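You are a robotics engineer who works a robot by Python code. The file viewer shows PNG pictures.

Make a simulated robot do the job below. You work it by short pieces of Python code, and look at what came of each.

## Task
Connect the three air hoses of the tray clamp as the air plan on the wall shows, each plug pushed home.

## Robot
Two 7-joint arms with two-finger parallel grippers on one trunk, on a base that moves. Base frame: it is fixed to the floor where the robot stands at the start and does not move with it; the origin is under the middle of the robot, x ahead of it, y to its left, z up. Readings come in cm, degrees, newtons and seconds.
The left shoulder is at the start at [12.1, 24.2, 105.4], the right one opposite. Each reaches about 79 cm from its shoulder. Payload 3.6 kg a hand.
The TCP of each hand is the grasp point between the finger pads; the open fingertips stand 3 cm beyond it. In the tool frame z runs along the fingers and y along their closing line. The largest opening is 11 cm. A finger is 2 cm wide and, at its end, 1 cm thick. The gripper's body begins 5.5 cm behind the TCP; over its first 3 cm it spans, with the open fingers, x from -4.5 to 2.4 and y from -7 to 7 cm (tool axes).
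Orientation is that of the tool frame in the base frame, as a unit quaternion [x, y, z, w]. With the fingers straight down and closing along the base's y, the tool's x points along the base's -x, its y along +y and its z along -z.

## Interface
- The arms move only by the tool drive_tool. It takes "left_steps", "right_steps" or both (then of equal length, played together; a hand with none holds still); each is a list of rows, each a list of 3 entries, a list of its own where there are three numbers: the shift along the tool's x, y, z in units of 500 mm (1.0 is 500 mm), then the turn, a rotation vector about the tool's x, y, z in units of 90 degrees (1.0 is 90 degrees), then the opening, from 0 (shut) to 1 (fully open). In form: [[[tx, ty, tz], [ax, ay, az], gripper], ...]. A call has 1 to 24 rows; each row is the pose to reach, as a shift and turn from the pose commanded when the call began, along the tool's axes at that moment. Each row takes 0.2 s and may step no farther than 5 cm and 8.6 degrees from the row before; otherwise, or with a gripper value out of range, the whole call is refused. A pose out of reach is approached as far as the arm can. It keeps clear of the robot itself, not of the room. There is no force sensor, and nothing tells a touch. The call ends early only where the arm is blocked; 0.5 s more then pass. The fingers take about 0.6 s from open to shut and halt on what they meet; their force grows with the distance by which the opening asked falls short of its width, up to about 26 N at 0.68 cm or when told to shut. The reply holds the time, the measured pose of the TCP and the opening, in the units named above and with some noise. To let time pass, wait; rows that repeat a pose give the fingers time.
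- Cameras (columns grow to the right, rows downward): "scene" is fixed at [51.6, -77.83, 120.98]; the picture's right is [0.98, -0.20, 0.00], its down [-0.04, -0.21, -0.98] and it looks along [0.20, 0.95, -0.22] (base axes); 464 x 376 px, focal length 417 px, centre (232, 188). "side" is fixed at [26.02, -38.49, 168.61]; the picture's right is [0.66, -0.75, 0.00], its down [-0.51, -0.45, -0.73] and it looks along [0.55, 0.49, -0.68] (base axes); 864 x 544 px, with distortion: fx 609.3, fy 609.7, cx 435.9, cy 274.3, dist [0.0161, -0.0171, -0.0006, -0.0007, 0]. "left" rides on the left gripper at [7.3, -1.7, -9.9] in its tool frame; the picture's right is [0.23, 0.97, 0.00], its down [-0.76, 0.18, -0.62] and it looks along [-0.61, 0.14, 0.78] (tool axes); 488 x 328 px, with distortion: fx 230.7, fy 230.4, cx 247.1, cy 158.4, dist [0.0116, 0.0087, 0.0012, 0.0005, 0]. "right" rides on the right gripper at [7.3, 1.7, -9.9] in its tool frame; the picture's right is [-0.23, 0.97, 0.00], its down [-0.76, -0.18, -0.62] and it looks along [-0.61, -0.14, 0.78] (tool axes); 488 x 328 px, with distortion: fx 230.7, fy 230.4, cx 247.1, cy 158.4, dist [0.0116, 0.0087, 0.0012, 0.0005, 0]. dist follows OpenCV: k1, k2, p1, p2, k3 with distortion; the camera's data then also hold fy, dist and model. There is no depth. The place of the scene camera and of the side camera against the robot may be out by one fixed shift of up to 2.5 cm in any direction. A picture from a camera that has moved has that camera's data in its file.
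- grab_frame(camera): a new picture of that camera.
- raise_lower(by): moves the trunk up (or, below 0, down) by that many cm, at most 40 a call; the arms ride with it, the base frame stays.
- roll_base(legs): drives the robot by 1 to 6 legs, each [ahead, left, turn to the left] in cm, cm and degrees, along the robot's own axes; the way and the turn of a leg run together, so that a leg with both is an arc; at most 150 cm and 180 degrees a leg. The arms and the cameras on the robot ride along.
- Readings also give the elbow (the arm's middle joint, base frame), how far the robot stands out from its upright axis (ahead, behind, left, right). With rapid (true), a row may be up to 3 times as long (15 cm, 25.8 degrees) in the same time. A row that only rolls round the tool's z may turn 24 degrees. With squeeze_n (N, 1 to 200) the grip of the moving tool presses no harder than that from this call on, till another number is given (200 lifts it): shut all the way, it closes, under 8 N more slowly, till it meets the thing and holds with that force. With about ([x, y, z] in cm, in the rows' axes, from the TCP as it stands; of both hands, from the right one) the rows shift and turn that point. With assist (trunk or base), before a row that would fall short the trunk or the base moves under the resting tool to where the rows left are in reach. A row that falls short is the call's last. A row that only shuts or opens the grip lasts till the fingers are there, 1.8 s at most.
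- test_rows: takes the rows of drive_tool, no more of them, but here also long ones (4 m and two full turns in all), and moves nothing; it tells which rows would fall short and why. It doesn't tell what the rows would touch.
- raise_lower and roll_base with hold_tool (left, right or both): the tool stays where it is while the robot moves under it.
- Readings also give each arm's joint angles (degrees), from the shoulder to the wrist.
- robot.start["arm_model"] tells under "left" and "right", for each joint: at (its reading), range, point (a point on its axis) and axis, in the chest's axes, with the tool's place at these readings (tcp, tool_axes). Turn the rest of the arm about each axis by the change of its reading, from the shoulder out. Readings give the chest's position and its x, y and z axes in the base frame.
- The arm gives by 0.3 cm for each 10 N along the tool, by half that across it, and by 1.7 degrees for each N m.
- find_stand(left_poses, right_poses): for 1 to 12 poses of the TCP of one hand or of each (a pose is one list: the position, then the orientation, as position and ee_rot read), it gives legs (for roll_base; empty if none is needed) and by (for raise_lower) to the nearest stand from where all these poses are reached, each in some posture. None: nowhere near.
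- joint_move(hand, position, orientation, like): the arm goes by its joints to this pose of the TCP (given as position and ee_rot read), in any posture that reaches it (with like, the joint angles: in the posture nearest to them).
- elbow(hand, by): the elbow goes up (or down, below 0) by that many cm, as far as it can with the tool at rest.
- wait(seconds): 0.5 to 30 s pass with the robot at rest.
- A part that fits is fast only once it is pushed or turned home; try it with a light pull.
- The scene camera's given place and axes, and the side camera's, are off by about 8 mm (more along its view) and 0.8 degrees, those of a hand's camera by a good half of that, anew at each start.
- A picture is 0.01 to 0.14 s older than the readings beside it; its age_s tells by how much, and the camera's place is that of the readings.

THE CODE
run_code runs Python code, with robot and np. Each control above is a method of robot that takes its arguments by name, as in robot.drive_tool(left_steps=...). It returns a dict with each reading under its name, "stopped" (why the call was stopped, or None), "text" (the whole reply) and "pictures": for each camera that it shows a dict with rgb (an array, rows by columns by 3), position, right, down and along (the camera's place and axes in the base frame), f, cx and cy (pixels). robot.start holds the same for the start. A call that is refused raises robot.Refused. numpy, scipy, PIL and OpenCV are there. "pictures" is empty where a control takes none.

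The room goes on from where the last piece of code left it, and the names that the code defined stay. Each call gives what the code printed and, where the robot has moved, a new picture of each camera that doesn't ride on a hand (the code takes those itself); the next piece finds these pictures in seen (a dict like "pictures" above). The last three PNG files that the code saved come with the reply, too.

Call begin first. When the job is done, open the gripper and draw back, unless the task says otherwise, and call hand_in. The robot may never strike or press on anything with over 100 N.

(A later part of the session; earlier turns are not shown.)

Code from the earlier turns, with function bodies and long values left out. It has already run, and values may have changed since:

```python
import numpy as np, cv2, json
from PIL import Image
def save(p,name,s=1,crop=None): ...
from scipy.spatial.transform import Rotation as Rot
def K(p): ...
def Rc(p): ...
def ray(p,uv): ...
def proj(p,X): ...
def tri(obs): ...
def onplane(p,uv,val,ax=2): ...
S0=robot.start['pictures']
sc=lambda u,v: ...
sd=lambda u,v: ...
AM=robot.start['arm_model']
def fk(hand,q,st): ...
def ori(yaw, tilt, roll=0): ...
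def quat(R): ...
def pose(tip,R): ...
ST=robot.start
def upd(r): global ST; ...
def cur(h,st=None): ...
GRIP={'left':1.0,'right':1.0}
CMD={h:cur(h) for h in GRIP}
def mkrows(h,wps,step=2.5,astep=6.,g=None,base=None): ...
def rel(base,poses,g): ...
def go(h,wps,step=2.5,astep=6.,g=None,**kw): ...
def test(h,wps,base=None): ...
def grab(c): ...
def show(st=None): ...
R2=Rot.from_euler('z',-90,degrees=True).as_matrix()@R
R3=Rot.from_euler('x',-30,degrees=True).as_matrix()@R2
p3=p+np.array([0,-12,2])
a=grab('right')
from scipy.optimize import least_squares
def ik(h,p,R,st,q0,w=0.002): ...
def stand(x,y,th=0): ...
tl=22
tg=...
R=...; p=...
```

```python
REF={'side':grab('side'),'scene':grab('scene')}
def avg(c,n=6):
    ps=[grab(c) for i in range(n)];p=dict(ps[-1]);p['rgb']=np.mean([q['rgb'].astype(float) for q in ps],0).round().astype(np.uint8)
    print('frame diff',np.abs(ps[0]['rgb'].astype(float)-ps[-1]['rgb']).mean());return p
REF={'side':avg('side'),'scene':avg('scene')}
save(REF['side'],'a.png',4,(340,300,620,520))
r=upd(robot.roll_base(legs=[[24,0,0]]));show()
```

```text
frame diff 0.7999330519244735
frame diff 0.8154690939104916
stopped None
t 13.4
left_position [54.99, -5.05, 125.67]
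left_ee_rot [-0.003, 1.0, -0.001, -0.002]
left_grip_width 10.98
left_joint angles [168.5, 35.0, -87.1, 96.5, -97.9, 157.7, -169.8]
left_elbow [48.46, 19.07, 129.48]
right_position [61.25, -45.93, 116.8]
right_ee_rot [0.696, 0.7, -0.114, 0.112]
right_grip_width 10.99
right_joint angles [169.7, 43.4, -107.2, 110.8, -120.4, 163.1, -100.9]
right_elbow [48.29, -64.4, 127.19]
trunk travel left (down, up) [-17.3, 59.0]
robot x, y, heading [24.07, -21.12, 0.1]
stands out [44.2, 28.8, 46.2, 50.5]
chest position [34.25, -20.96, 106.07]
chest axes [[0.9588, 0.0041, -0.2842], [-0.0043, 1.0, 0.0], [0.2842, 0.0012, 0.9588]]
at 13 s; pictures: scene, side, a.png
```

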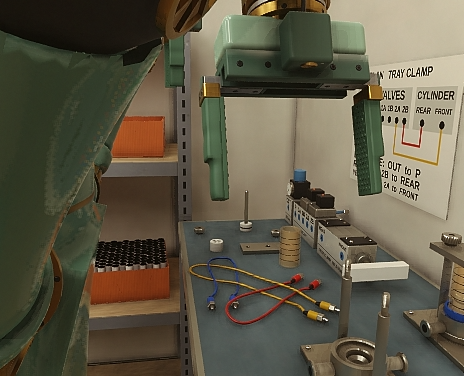

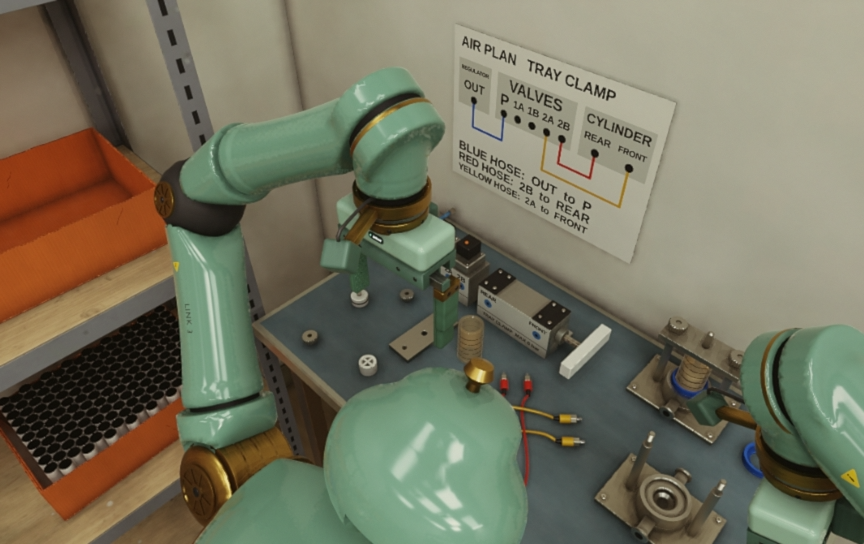

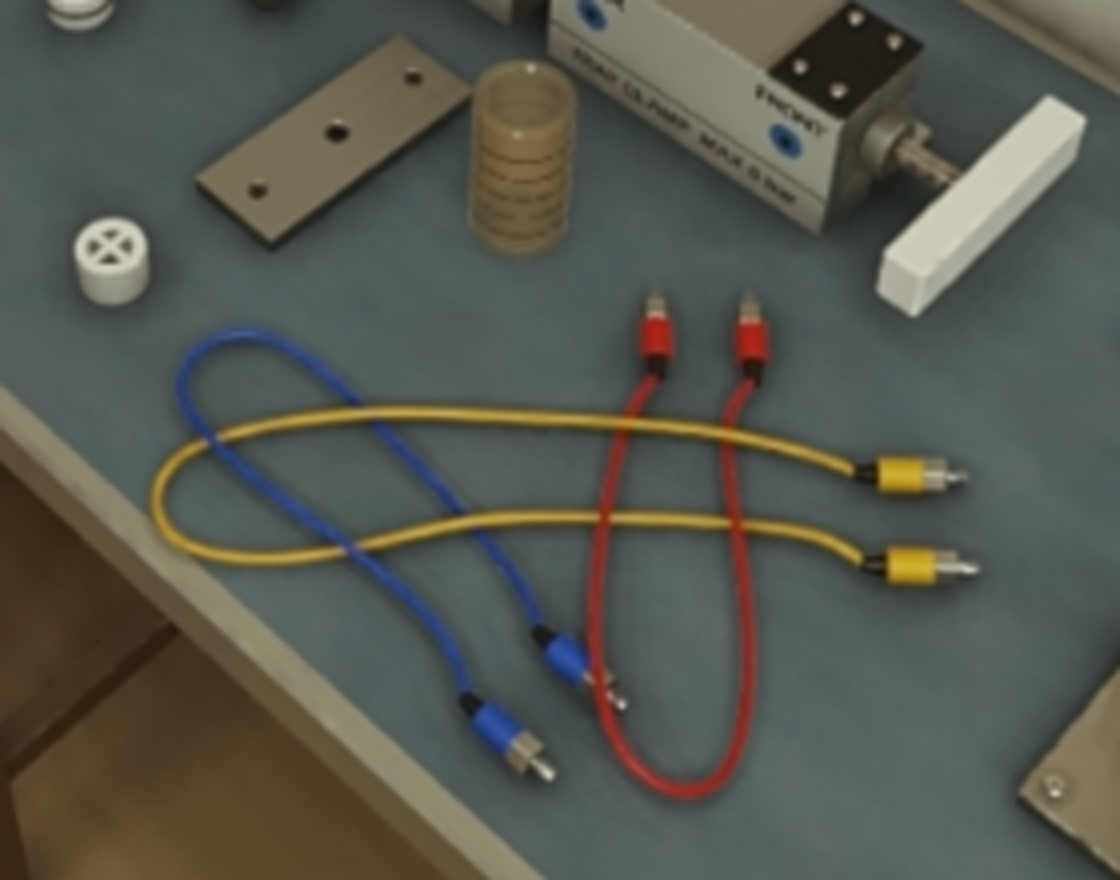

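```python
for h in CMD: CMD[h]=cur(h)
def go(h,wps,step=2.5,astep=6.,g=None,quiet=False,**kw):
    if isinstance(wps,tuple): wps=[wps]
    if g is not None: GRIP[h]=g
    poses=mkrows(h,wps,step,astep)
    while poses:
        ch,poses=poses[:24],poses[24:]
        r=upd(robot.drive_tool(**{h+'_steps':rel(CMD[h],ch,GRIP[h])},**kw))
        CMD[h]=ch[-1]
        if r.get('stopped') or any('out of reach' in k for k in r):
            print(r['text']);CMD[h]=cur(h);raise RuntimeError('move fell short')
    p,R=cur(h)
    e=p-CMD[h][0];ea=np.degrees(Rot.from_matrix(R@CMD[h][1].T).as_rotvec())
    if not quiet: print(h,'at',p,'dev',e,ea,'q',r[h+'_joint angles'],'elb',r[h+'_elbow'],'w',r[h+'_grip_width'])
    return r
def tgo(h,wps,**kw):
    t=test(h,wps)
    if 'every row is in reach' not in t: raise RuntimeError(t)
    return go(h,wps,**kw)
w=[(np.array([66,0,116.]),ori(180,0)),(np.array([68,0,114.]),ori(90,0)),(np.array([70,-3,110.]),ori(0,10)),(np.array([70,-5,104.]),ori(0,22))]
tgo('left',w)
V=[]
a=grab('left');V.append(a);save(a,'a.png',2.5)
```

```text
Traceback (most recent call last):
  File "code10", line 22, in <module>
    tgo('left',w)
    ~~~^^^^^^^^^^
  File "code10", line 19, in tgo
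    if 'every row is in reach' not in t: raise RuntimeError(t)
                                         ^^^^^^^^^^^^^^^^^^^^^
RuntimeError: left hand would fall short: row 2, 3 (row 2: joint 1, 7 at its end (1 is at the shoulder); short by 2.7 cm and 86.0 degrees; another posture of the arm reaches the last pose; with assist the robot looks for a place from which the rows are in reach)
at 13 s; pictures: scene, side
```

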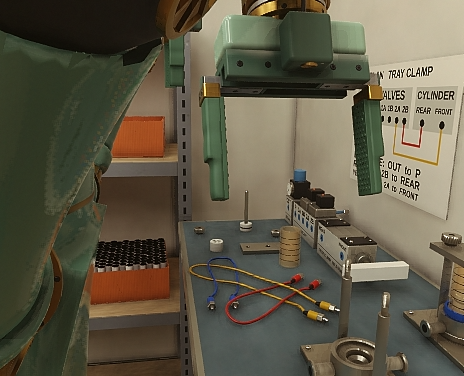

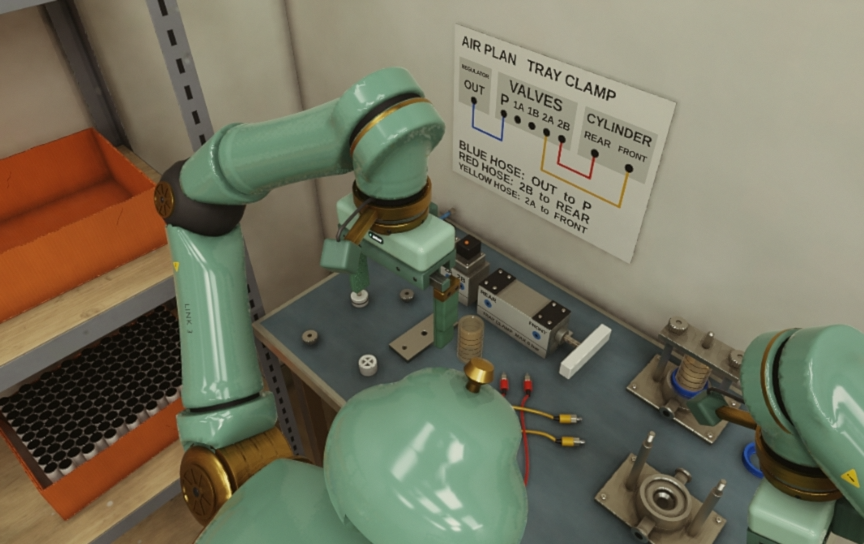

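```python
w=[(np.array([66,0,116.]),ori(180,0)),(np.array([68,0,114.]),ori(270,0)),(np.array([70,-3,110.]),ori(0,10)),(np.array([70,-5,104.]),ori(0,22))]
tgo('left',w)
V=[]
a=grab('left');V.append(a);save(a,'a.png',2.5)
```

```text
left at [ 69.98  -5.2  103.98] dev [-0.02 -0.2  -0.02] [-0.11 -0.15 -0.02] q [119.9, 41.9, -69.7, 126.3, -135.8, 133.1, 34.5] elb [60.11, 22.03, 112.02] w 10.98
at 23 s; pictures: scene, side, a.png
```

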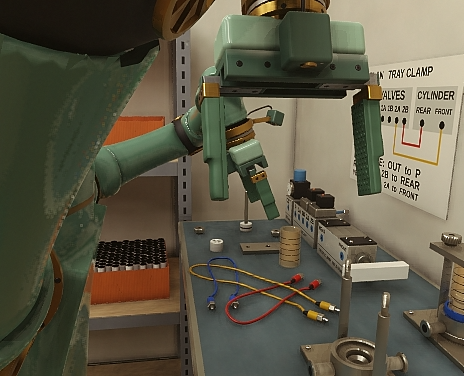

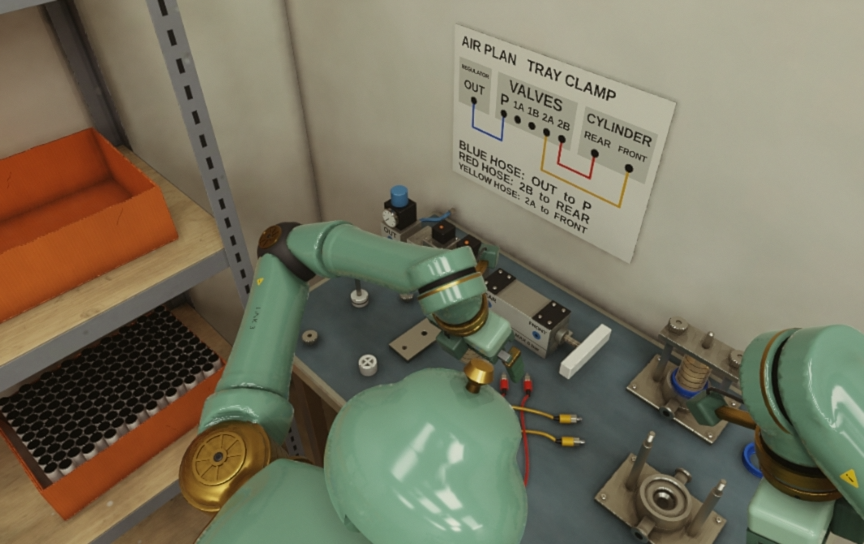

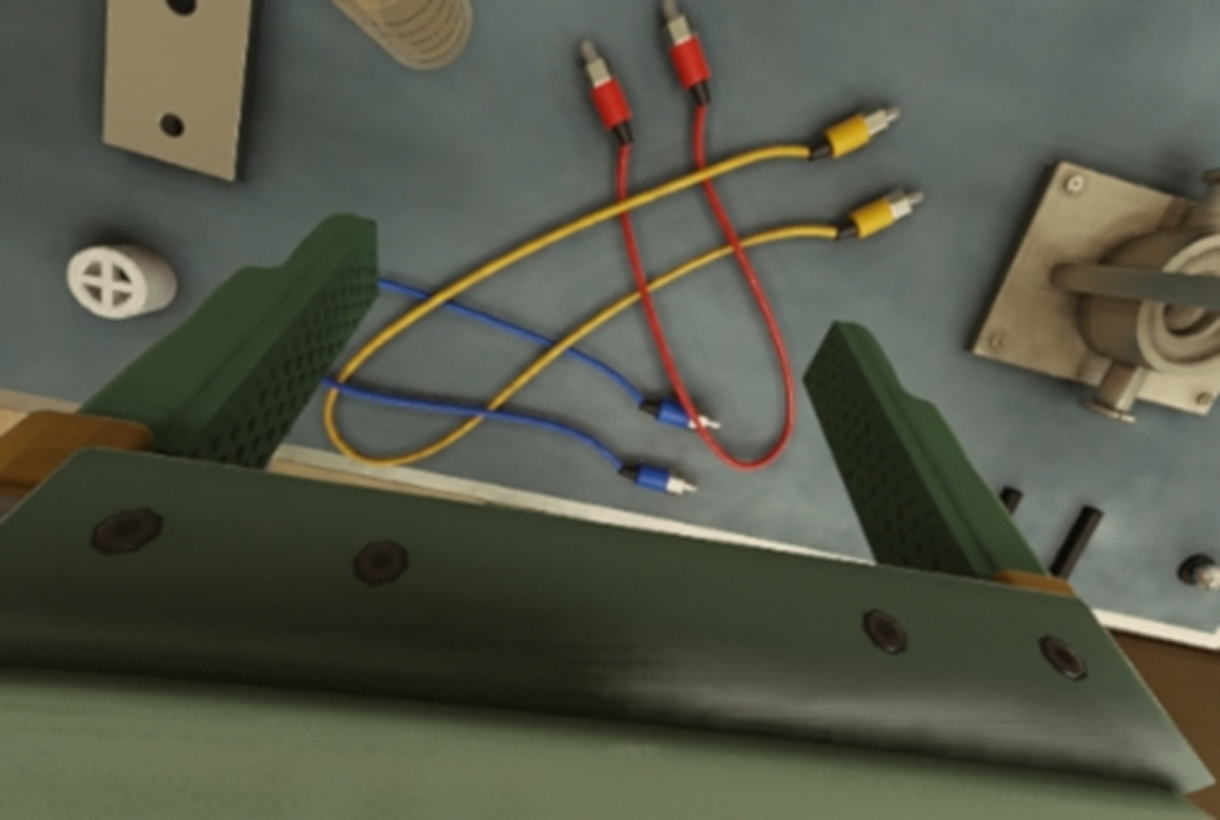

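```python
def snap(c='left',n=3):
    ps=[grab(c) for i in range(n)];p=dict(ps[-1]);p['rgb']=np.mean([q['rgb'].astype(float) for q in ps],0).round().astype(np.uint8)
    if c in('left','right'): p['tool']=cur(c);p['q']=ST[c+'_joint angles']
    p['cam']=c
    return p
def sheet(ps,name,cols=2,s=1.5):
    ims=[cv2.resize(p['rgb'] if isinstance(p,dict) else p,None,fx=s,fy=s,interpolation=cv2.INTER_CUBIC) for p in ps]
    while len(ims)%cols: ims.append(np.zeros_like(ims[0]))
    Image.fromarray(np.vstack([np.hstack(ims[i:i+cols]) for i in range(0,len(ims),cols)])).save(name)
def settle(t=0.5): return upd(robot.wait(seconds=t))
V=[]
for p,y,t in [((76,-3,103),0,55),((78,6,103),0,60),((78,14,103),0,60),((79,22,104),10,60)]:
    tgo('left',(np.array(p,float),ori(y,t)));settle();V.append(snap())
sheet(V,'a.png')
```

```text
left at [ 75.91  -3.07 103.15] dev [-0.09 -0.07  0.15] [-0.1  -0.03 -0.31] q [121.8, 50.9, -85.8, 139.1, -162.3, 110.3, 51.0] elb [56.78, 25.66, 111.65] w 10.98
left at [ 78.09   5.96 102.95] dev [ 0.09 -0.04 -0.05] [-0.1   0.16 -0.06] q [114.5, 69.9, -82.0, 138.7, -160.1, 91.6, 45.3] elb [49.28, 31.47, 107.7] w 10.98
left at [ 78.19  13.97 102.98] dev [ 0.19 -0.03 -0.02] [-0.04 -0.   -0.16] q [110.8, 84.5, -78.6, 134.4, -147.9, 74.8, 37.1] elb [41.39, 33.89, 106.46] w 10.98
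left at [ 79.04  21.81 104.12] dev [ 0.04 -0.19  0.12] [ 0.29 -0.11 -0.16] q [109.7, 88.6, -76.4, 126.8, -147.7, 75.7, 33.4] elb [39.39, 34.39, 106.48] w 10.98
at 30 s; pictures: scene, side, a.png
```

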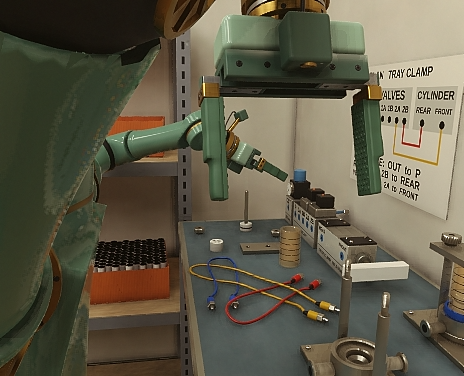

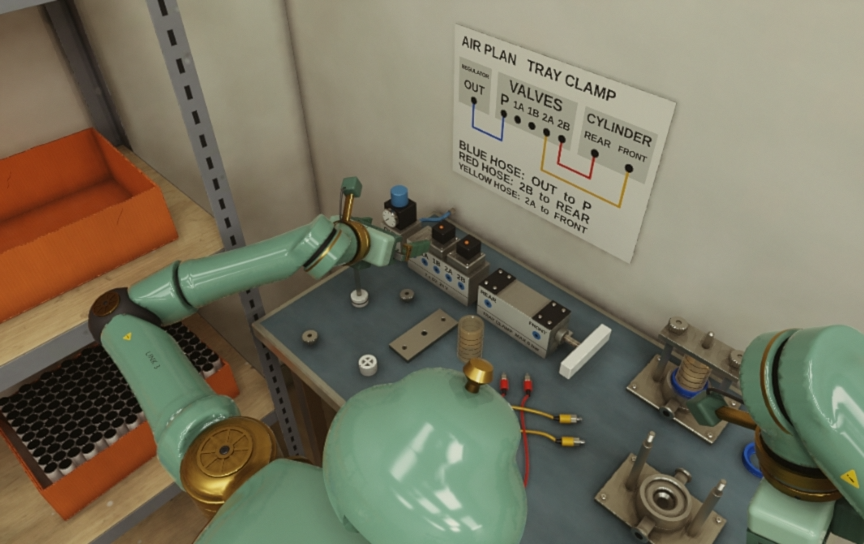

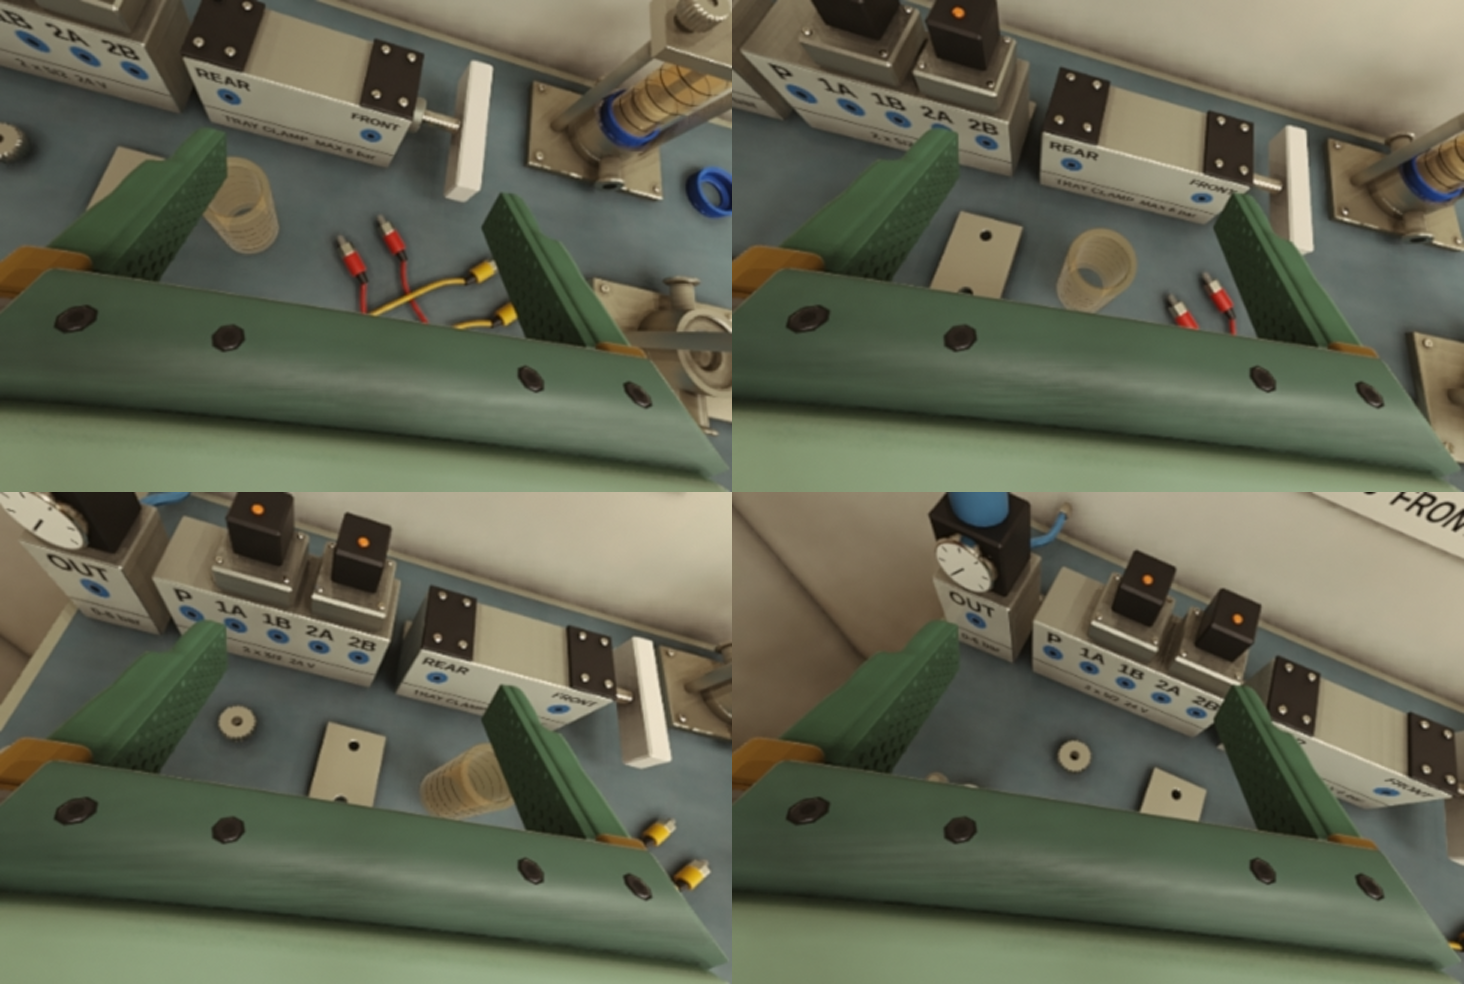

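```python
print([ (v['tool'][0]).tolist() for v in V])
for p,y,t in [((84,14,104),0,40),((86,8,104),-35,30),((84,2,103),-80,20),((82,-2,103),-40,30),((84,8,103),35,35),((80,0,102),50,25)]:
    tgo('left',(np.array(p,float),ori(y,t)));settle();V.append(snap());print('   settled',cur('left')[0]-CMD['left'][0])
sheet(V[4:],'a.png')
```

```text
[[75.93, -3.09, 103.11], [78.09, 5.96, 102.95], [78.19, 13.99, 102.99], [78.99, 21.91, 103.92]]
left at [ 84.12  13.93 104.09] dev [ 0.12 -0.07  0.09] [0.07 0.01 0.15] q [121.8, 66.8, -83.2, 108.8, -132.5, 93.2, 15.0] elb [50.47, 30.6, 109.16] w 10.98
   settled [ 0.09 -0.04  0.07]
left at [ 86.11   8.08 104.05] dev [0.11 0.08 0.05] [-0.09  0.   -0.2 ] q [121.3, 56.2, -82.3, 91.7, -110.7, 95.0, -26.4] elb [55.33, 27.65, 110.51] w 10.98
   settled [ 0.11 -0.1   0.17]
left at [ 84.07   1.89 103.22] dev [ 0.07 -0.11  0.22] [ 0.02  0.24 -0.23] q [124.7, 43.8, -88.9, 79.9, -101.4, 110.3, -76.5] elb [59.13, 23.0, 112.44] w 10.98
   settled [ 0.04 -0.08  0.27]
left at [ 82.09  -2.01 103.16] dev [ 0.09 -0.01  0.16] [ 0.15 -0.32 -0.28] q [118.9, 50.3, -80.0, 105.0, -113.4, 92.9, -11.3] elb [57.32, 25.49, 111.04] w 10.98
   settled [0.01 0.01 0.09]
left at [ 83.93   7.89 103.01] dev [-0.07 -0.11  0.01] [-0.24 -0.01  0.21] q [127.5, 47.4, -93.4, 104.9, -150.2, 121.7, 46.4] elb [57.82, 24.11, 113.98] w 10.98
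   settled [-0.05 -0.04  0.18]
left at [ 80.02  -0.13 102.05] dev [ 0.02 -0.13  0.05] [ 0.28 -0.09 -0.16] q [127.7, 35.0, -93.5, 102.0, -144.1, 134.3, 62.7] elb [61.08, 18.96, 115.56] w 10.98
   settled [ 0.04 -0.1   0.07]
at 46 s; pictures: scene, side, a.png
```

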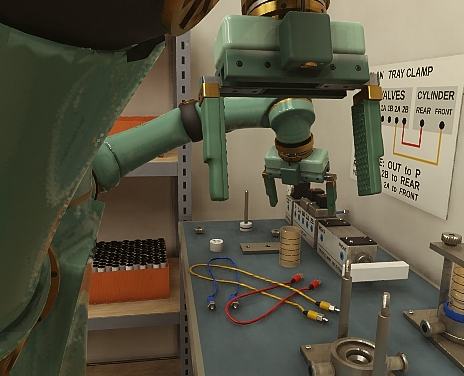

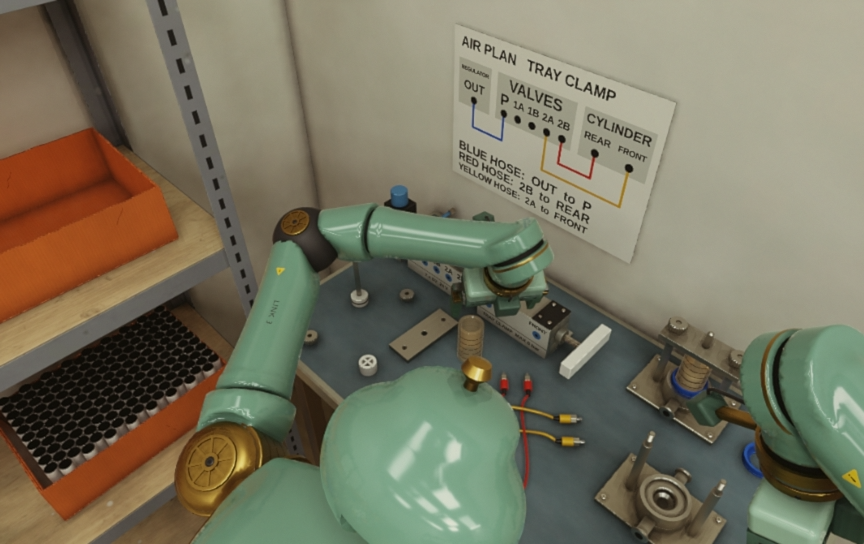

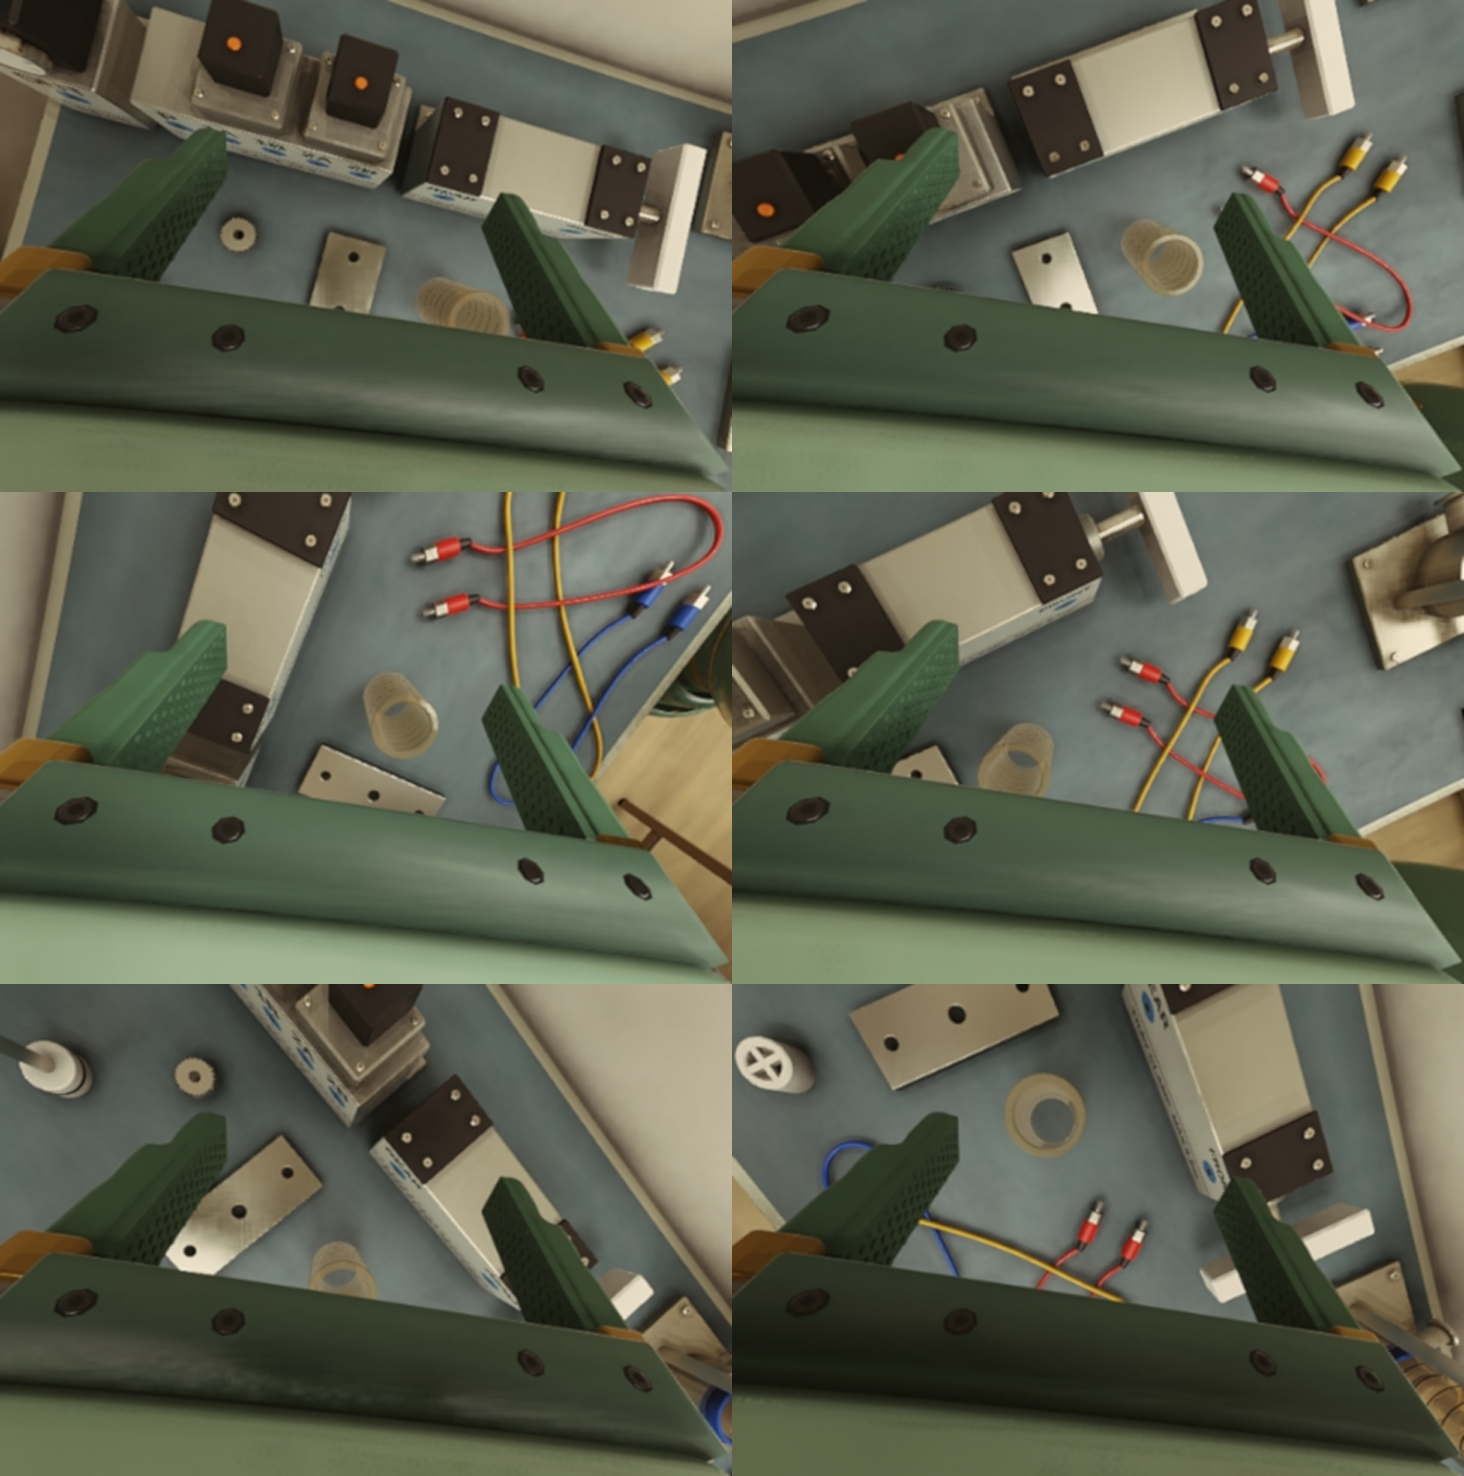

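```python
def sp(i,x,y):
    # pixel on a 2-col sheet at 1.5x -> picture pixel
    return ((x%732+.5)/1.5-.5,(y%492+.5)/1.5-.5)
man={'FRONT':[(0,370,135),(1,1202,198),(2,558,709),(3,1386,791)],'REAR':[(0,229,97),(1,1071,163),(2,436,677)],
'2B':[(0,134,71),(1,986,143),(2,358,657),(3,1196,712)],'2A':[(0,84,56),(2,318,647),(3,1161,697)],'1B':[(0,32,41),(1,898,120),(2,277,636),(3,1125,682)],
'1A':[(1,851,107),(2,234,624),(3,1089,667)],'P':[(1,801,93),(2,191,613),(3,1053,653)],'OUT':[(2,96,588),(3,976,620)],
'led1':[(2,258,509),(3,1147,579),(4,234,44)],'led2':[(1,958,13),(2,363,542),(3,1238,619),(4,361,83)],
'h1':[(1,986,236),(2,353,745),(4,353,257),(8,287,1172)],'h2':[(6,374,795),(8,239,1211),(9,957,1014)],'h3':[(8,189,1251),(9,891,1043)],
'nut':[(2,237,721),(3,1074,755),(4,239,235),(8,195,1077)],
's1':[(4,458,113),(5,1028,91),(2,442,595)],'s2':[(4,486,120),(5,1060,79),(2,467,602)],'s3':[(4,445,170),(5,1054,156),(2,431,636)],'s4':[(4,473,178),(5,1084,146),(2,457,643)],
's5':[(4,616,160),(5,1216,21),(2,583,636)],'s6':[(4,641,167),(5,1247,9),(2,605,643)],'s7':[(4,605,214),(5,1234,88),(2,578,673)],'s8':[(4,630,222),(5,1264,77),(2,600,679)]}
X0={}
for k,o in man.items():
    X0[k],e=tri([(V[i],sp(i,x,y)) for i,x,y in o]);print(k,X0[k],e)
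# gripper mask (open)
GM=np.zeros((328,488),np.uint8)
for poly in [[(0,410),(80,405),(240,262),(280,260),(335,205),(385,210),(385,290),(275,465),(870,555),(795,375),(830,312),(870,318),(1060,565),(1100,590),(1220,760),(1220,820),(0,820)]]:
    cv2.fillPoly(GM,[(np.array(poly)/2.5).astype(np.int32)],1)
GM=cv2.dilate(GM,np.ones((5,5),np.uint8))
def blob(p,uv,kind,rad):
    im=p['rgb'].astype(float);H,W=im.shape[:2];u,v=uv
    for it in range(3):
        r=int(np.ceil(rad));u0,v0=int(round(u)),int(round(v))
        if u0-r<0 or v0-r<0 or u0+r>=W or v0+r>=H: return None
        if p.get('cam')=='left' and p.get('mask',GM)[v0-r:v0+r+1,u0-r:u0+r+1].mean()>0.08: return None
        w=im[v0-r:v0+r+1,u0-r:u0+r+1];yy,xx=np.mgrid[v0-r:v0+r+1,u0-r:u0+r+1];ins=np.hypot(xx-u,yy-v)<=rad
        if kind=='blue': s=w[...,2]-w[...,0]
        elif kind=='orange': s=w[...,0]-w[...,2]
        elif kind=='dark': s=-w.mean(2)
        else: s=w.mean(2)
        rim=ins&(np.hypot(xx-u,yy-v)>rad-1.5)
        bg=np.median(s[rim]);mx=np.percentile(s[ins],97)
        if mx-bg<20: return None
        a=np.clip((s-bg-0.25*(mx-bg))/(0.35*(mx-bg)),0,1)*ins
        from scipy.ndimage import grey_closing,binary_fill_holes,binary_erosion
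        a=np.maximum(a,binary_erosion(binary_fill_holes(a>0.3)))
        u,v=(a*xx).sum()/a.sum(),(a*yy).sum()/a.sum()
    if np.hypot(u-uv[0],v-uv[1])>rad*0.8: return None
    return np.array([u,v])
PORTS=['OUT','P','1A','1B','2A','2B','REAR','FRONT']
def kindof(k): return ('blue',1.05) if k in PORTS else ('orange',.6) if k[:3]=='led' else ('dark',.65) if k[0]=='h' else ('dark',.5) if k=='nut' else ('bright',.55)
def detect(p,X):
    o={}
    for k,x in X.items():
        d=x-p['position'];z=d@p['along']
        if z<3: continue
        if k in PORTS and d[0]/np.linalg.norm(d)<0.36: continue
        kind,r=kindof(k);uv=blob(p,proj(p,x),kind,r*p['f']/z+1)
        if uv is not None:o[k]=uv
    return o
OBS=[detect(v,X0) for v in V];print([len(o) for o in OBS])
def corr(p,c):
    q=dict(p);R=Rc(p);q['position']=np.array(p['position'])+R@c[:3];R=R@Rot.from_rotvec(np.radians(c[3:6])).as_matrix()
    q['right'],q['down'],q['along']=R.T;return q
def BA(V,OBS,X0,c0=np.zeros(6),fixc=False):
    ks=[k for k in X0 if sum(k in o for o in OBS)>=2]
    def f(x):
        c=c0 if fixc else x[:6];X=dict(zip(ks,x[6:].reshape(-1,3)));r=[]
        for v,o in zip(V,OBS):
            kk=[k for k in o if k in X]
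            if kk: r.append((np.atleast_2d(proj(corr(v,c),[X[k] for k in kk]))-np.array([o[k] for k in kk])).ravel())
        return np.concatenate(r+[0.3*x[:6]/np.array([.5,.5,.5,.5,.5,.5])])
    s=least_squares(f,np.r_[c0,np.concatenate([X0[k] for k in ks])],loss='soft_l1',f_scale=0.4)
    cov=np.linalg.inv(s.jac.T@s.jac)*np.mean(s.fun**2)
    print('rms',np.sqrt(np.mean(s.fun**2)),'c',s.x[:6],'sd',np.sqrt(np.diag(cov))[:6])
    return s.x[:6],dict(zip(ks,s.x[6:].reshape(-1,3))),dict(zip(ks,np.sqrt(np.diag(cov))[6:].reshape(-1,3)))
CL,X1,SD=BA(V,OBS,X0)
for k in X1: print(k,X1[k],SD[k],sum(k in o for o in OBS))
for v,o in zip(V,OBS):
    e=np.array([proj(corr(v,CL),X1[k])-o[k] for k in o if k in X1]);print(e.mean(0),e.std(0))
```

```text
FRONT [87.82 -3.83 90.82] [0.02, 0.01, 0.01, 0.02]
REAR [88.55  7.2  90.7 ] [0.07, 0.07, 0.02]
2B [88.73 13.8  90.86] [0.04, 0.03, 0.06, 0.03]
2A [88.89 17.   90.93] [0.02, 0.05, 0.03]
1B [89.11 20.22 90.86] [0.01, 0.04, 0.06, 0.03]
1A [89.29 23.44 90.91] [0.05, 0.11, 0.06]
P [89.34 26.53 91.06] [0.07, 0.08, 0.11]
OUT [89.75 33.16 90.97] [0.06, 0.06]
led1 [92.18 21.6  98.71] [0.04, 0.06, 0.02]
led2 [91.76 15.18 98.73] [0.05, 0.03, 0.11, 0.1]
h1 [82.57 12.83 87.31] [0.05, 0.06, 0.09, 0.13]
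h2 [77.41 13.53 85.59] [0.25, 0.14, 0.33]
h3 [72.82 13.62 87.34] [0.03, 0.03]
nut [82.7  22.13 87.85] [0.06, 0.05, 0.11, 0.12]
s1 [93.74  8.26 94.16] [0.08, 0.07, 0.06]
s2 [93.68  6.2  94.16] [0.07, 0.05, 0.04]
s3 [89.79  8.57 93.95] [0.14, 0.2, 0.34]
s4 [89.6   6.58 94.09] [0.13, 0.18, 0.31]
s5 [93.16 -4.09 94.01] [0.09, 0.03, 0.07]
s6 [93.12 -6.26 93.87] [0.07, 0.02, 0.06]
s7 [89.1  -3.37 94.39] [0.14, 0.27, 0.38]
s8 [88.95 -5.3  94.45] [0.19, 0.31, 0.45]
[11, 16, 17, 16, 12, 9, 2, 5, 7, 4]
rms 0.37359248206712015 c [ 0.43 -0.    0.21 -0.57 -0.38 -0.11] sd [0.05 0.08 0.04 0.18 0.09 0.05]
FRONT [87.75 -4.17 90.47] [0.06 0.06 0.09] 3
REAR [88.33  6.88 90.53] [0.07 0.03 0.11] 3
2B [88.65 13.5  90.6 ] [0.07 0.04 0.1 ] 3
2A [88.77 16.67 90.67] [0.06 0.04 0.08] 3
1B [88.93 19.87 90.69] [0.06 0.04 0.09] 4
1A [89.07 23.06 90.75] [0.08 0.05 0.11] 2
P [89.22 26.24 90.78] [0.08 0.07 0.11] 2
led1 [92.02 21.26 98.51] [0.04 0.03 0.06] 4
led2 [91.76 14.87 98.43] [0.07 0.03 0.07] 4
h1 [82.42 12.47 87.03] [0.03 0.03 0.09] 6
h2 [77.62 12.8  87.22] [0.05 0.07 0.23] 2
nut [82.59 21.85 87.6 ] [0.04 0.04 0.12] 4
s1 [93.36  8.06 94.29] [0.03 0.03 0.06] 7
s2 [93.26  6.07 94.28] [0.04 0.03 0.07] 7
s3 [89.36  8.26 94.17] [0.03 0.02 0.06] 7
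s4 [89.25  6.25 94.16] [0.03 0.02 0.05] 8
s5 [92.79 -3.98 94.08] [0.03 0.03 0.06] 8
s6 [92.72 -6.02 94.04] [0.05 0.05 0.07] 6
s7 [88.78 -3.77 94.07] [0.03 0.03 0.05] 7
s8 [88.66 -5.77 94.06] [0.03 0.04 0.05] 7
[-0.03 -0.15] [0.16 0.1 ]
[0.33 0.24] [0.26 0.34]
[0.1 0.1] [0.16 0.31]
[-0.08 -0.18] [0.19 0.4 ]
[0.22 0.49] [0.29 0.35]
[-0.62 -0.04] [0.31 0.13]
[-0.37  0.11] [0.06 0.07]
[ 0.3  -0.08] [0.37 0.15]
[-0.21 -0.45] [0.27 0.3 ]
[-0.3  -0.24] [0.09 0.2 ]
at 46 s; pictures: none, as the robot has not moved
```

```python
def C(p): return corr(p,CL) if p.get('cam')=='left' else corr(p,CR) if p.get('cam')=='right' else p
CR=np.zeros(6)
def tcp_for(g,R,d=2.5): return np.array(g,float)-d*R[:,2]
W=[]
tgo('left',[(np.array([72,-4,104.]),ori(0,20)),(np.array([64,-8,102.]),ori(-50,25))]);settle();W.append(snap())
tgo('left',[(np.array([62,-8,97.]),ori(-92,25))]);settle();W.append(snap())
tgo('left',[(np.array([65,-8,95.]),ori(-92,25,20))]);settle();W.append(snap())
sheet(W,'a.png')
```

```text
left at [ 63.96  -8.09 101.94] dev [-0.04 -0.09 -0.06] [ 0.02 -0.29 -0.4 ] q [118.8, 51.3, -70.3, 138.0, -109.9, 101.0, 8.5] elb [56.69, 25.86, 111.28] w 10.98
left at [61.83 -8.03 97.05] dev [-0.17 -0.03  0.05] [-0.09 -0.22 -0.11] q [108.4, 55.3, -72.3, 136.4, -98.7, 92.8, -37.1] elb [55.74, 27.38, 107.4] w 10.98
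left at [64.91 -8.14 95.03] dev [-0.09 -0.14  0.03] [-0.03  0.01 -0.1 ] q [106.5, 58.3, -76.7, 143.6, -119.1, 83.7, -33.1] elb [54.31, 28.31, 106.84] w 10.98
at 54 s; pictures: scene, side, a.png
```

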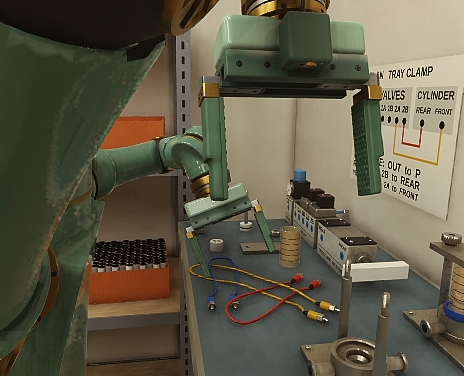

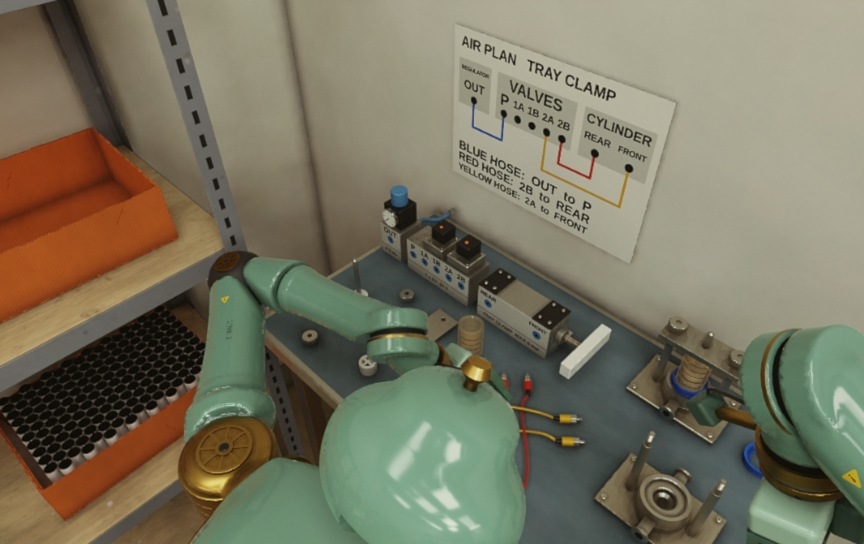

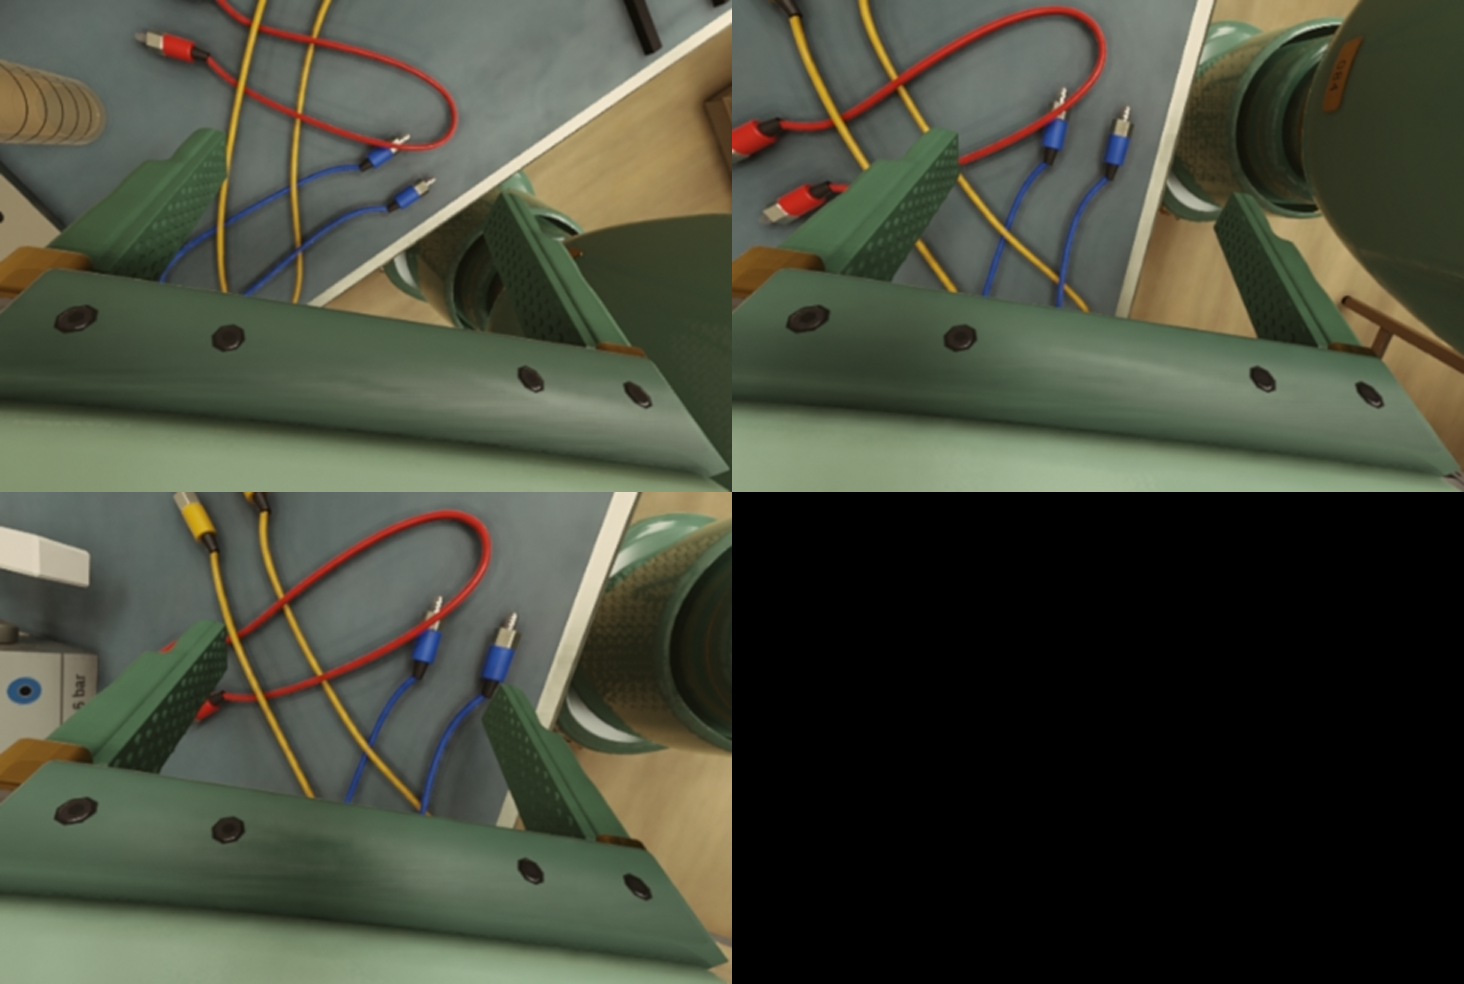

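```python
def zoom(p,uv,r=30,s=8,marks=None,grid=True):
    im=p['rgb'];u0,v0=int(round(uv[0]))-r,int(round(uv[1]))-r
    M=np.array([[s,0,-u0*s+(s-1)/2],[0,s,-v0*s+(s-1)/2]],float)
    z=cv2.warpAffine(im,M,(2*r*s,2*r*s),flags=cv2.INTER_CUBIC)
    if grid:
        for u in range(u0,u0+2*r):
            if u%10==0:
                x=int((u-u0)*s+(s-1)/2);cv2.line(z,(x,0),(x,8),(255,255,0),1);cv2.putText(z,str(u),(x-12,20),0,.4,(255,255,0),1)
        for v in range(v0,v0+2*r):
            if v%10==0:
                y=int((v-v0)*s+(s-1)/2);cv2.line(z,(0,y),(8,y),(255,255,0),1);cv2.putText(z,str(v),(10,y+4),0,.4,(255,255,0),1)
    if marks is not None:
        for m in marks:
            m=np.atleast_2d(m);q=((m-[u0,v0])*s+(s-1)/2)
            if len(m)==1: cv2.drawMarker(z,tuple(int(round(a)) for a in q[0]),(0,255,0),cv2.MARKER_CROSS,7,1)
            else: cv2.polylines(z,[np.round(q*16).astype(np.int32)],False,(0,255,0),1,cv2.LINE_AA,4)
    return z
sheet([zoom(W[0],(272,128),25,10),zoom(W[1],(257,96),30,8)[:0] if 0 else zoom(W[1],(257,96),25,10),zoom(W[2],(332,110),25,10)],'a.png',3,1)
sheet([zoom(W[2],(332,110),36,12),zoom(W[2],(30,132),36,12)],'b.png',2,1)
```

```text
at 54 s; pictures: a.png, b.png
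```

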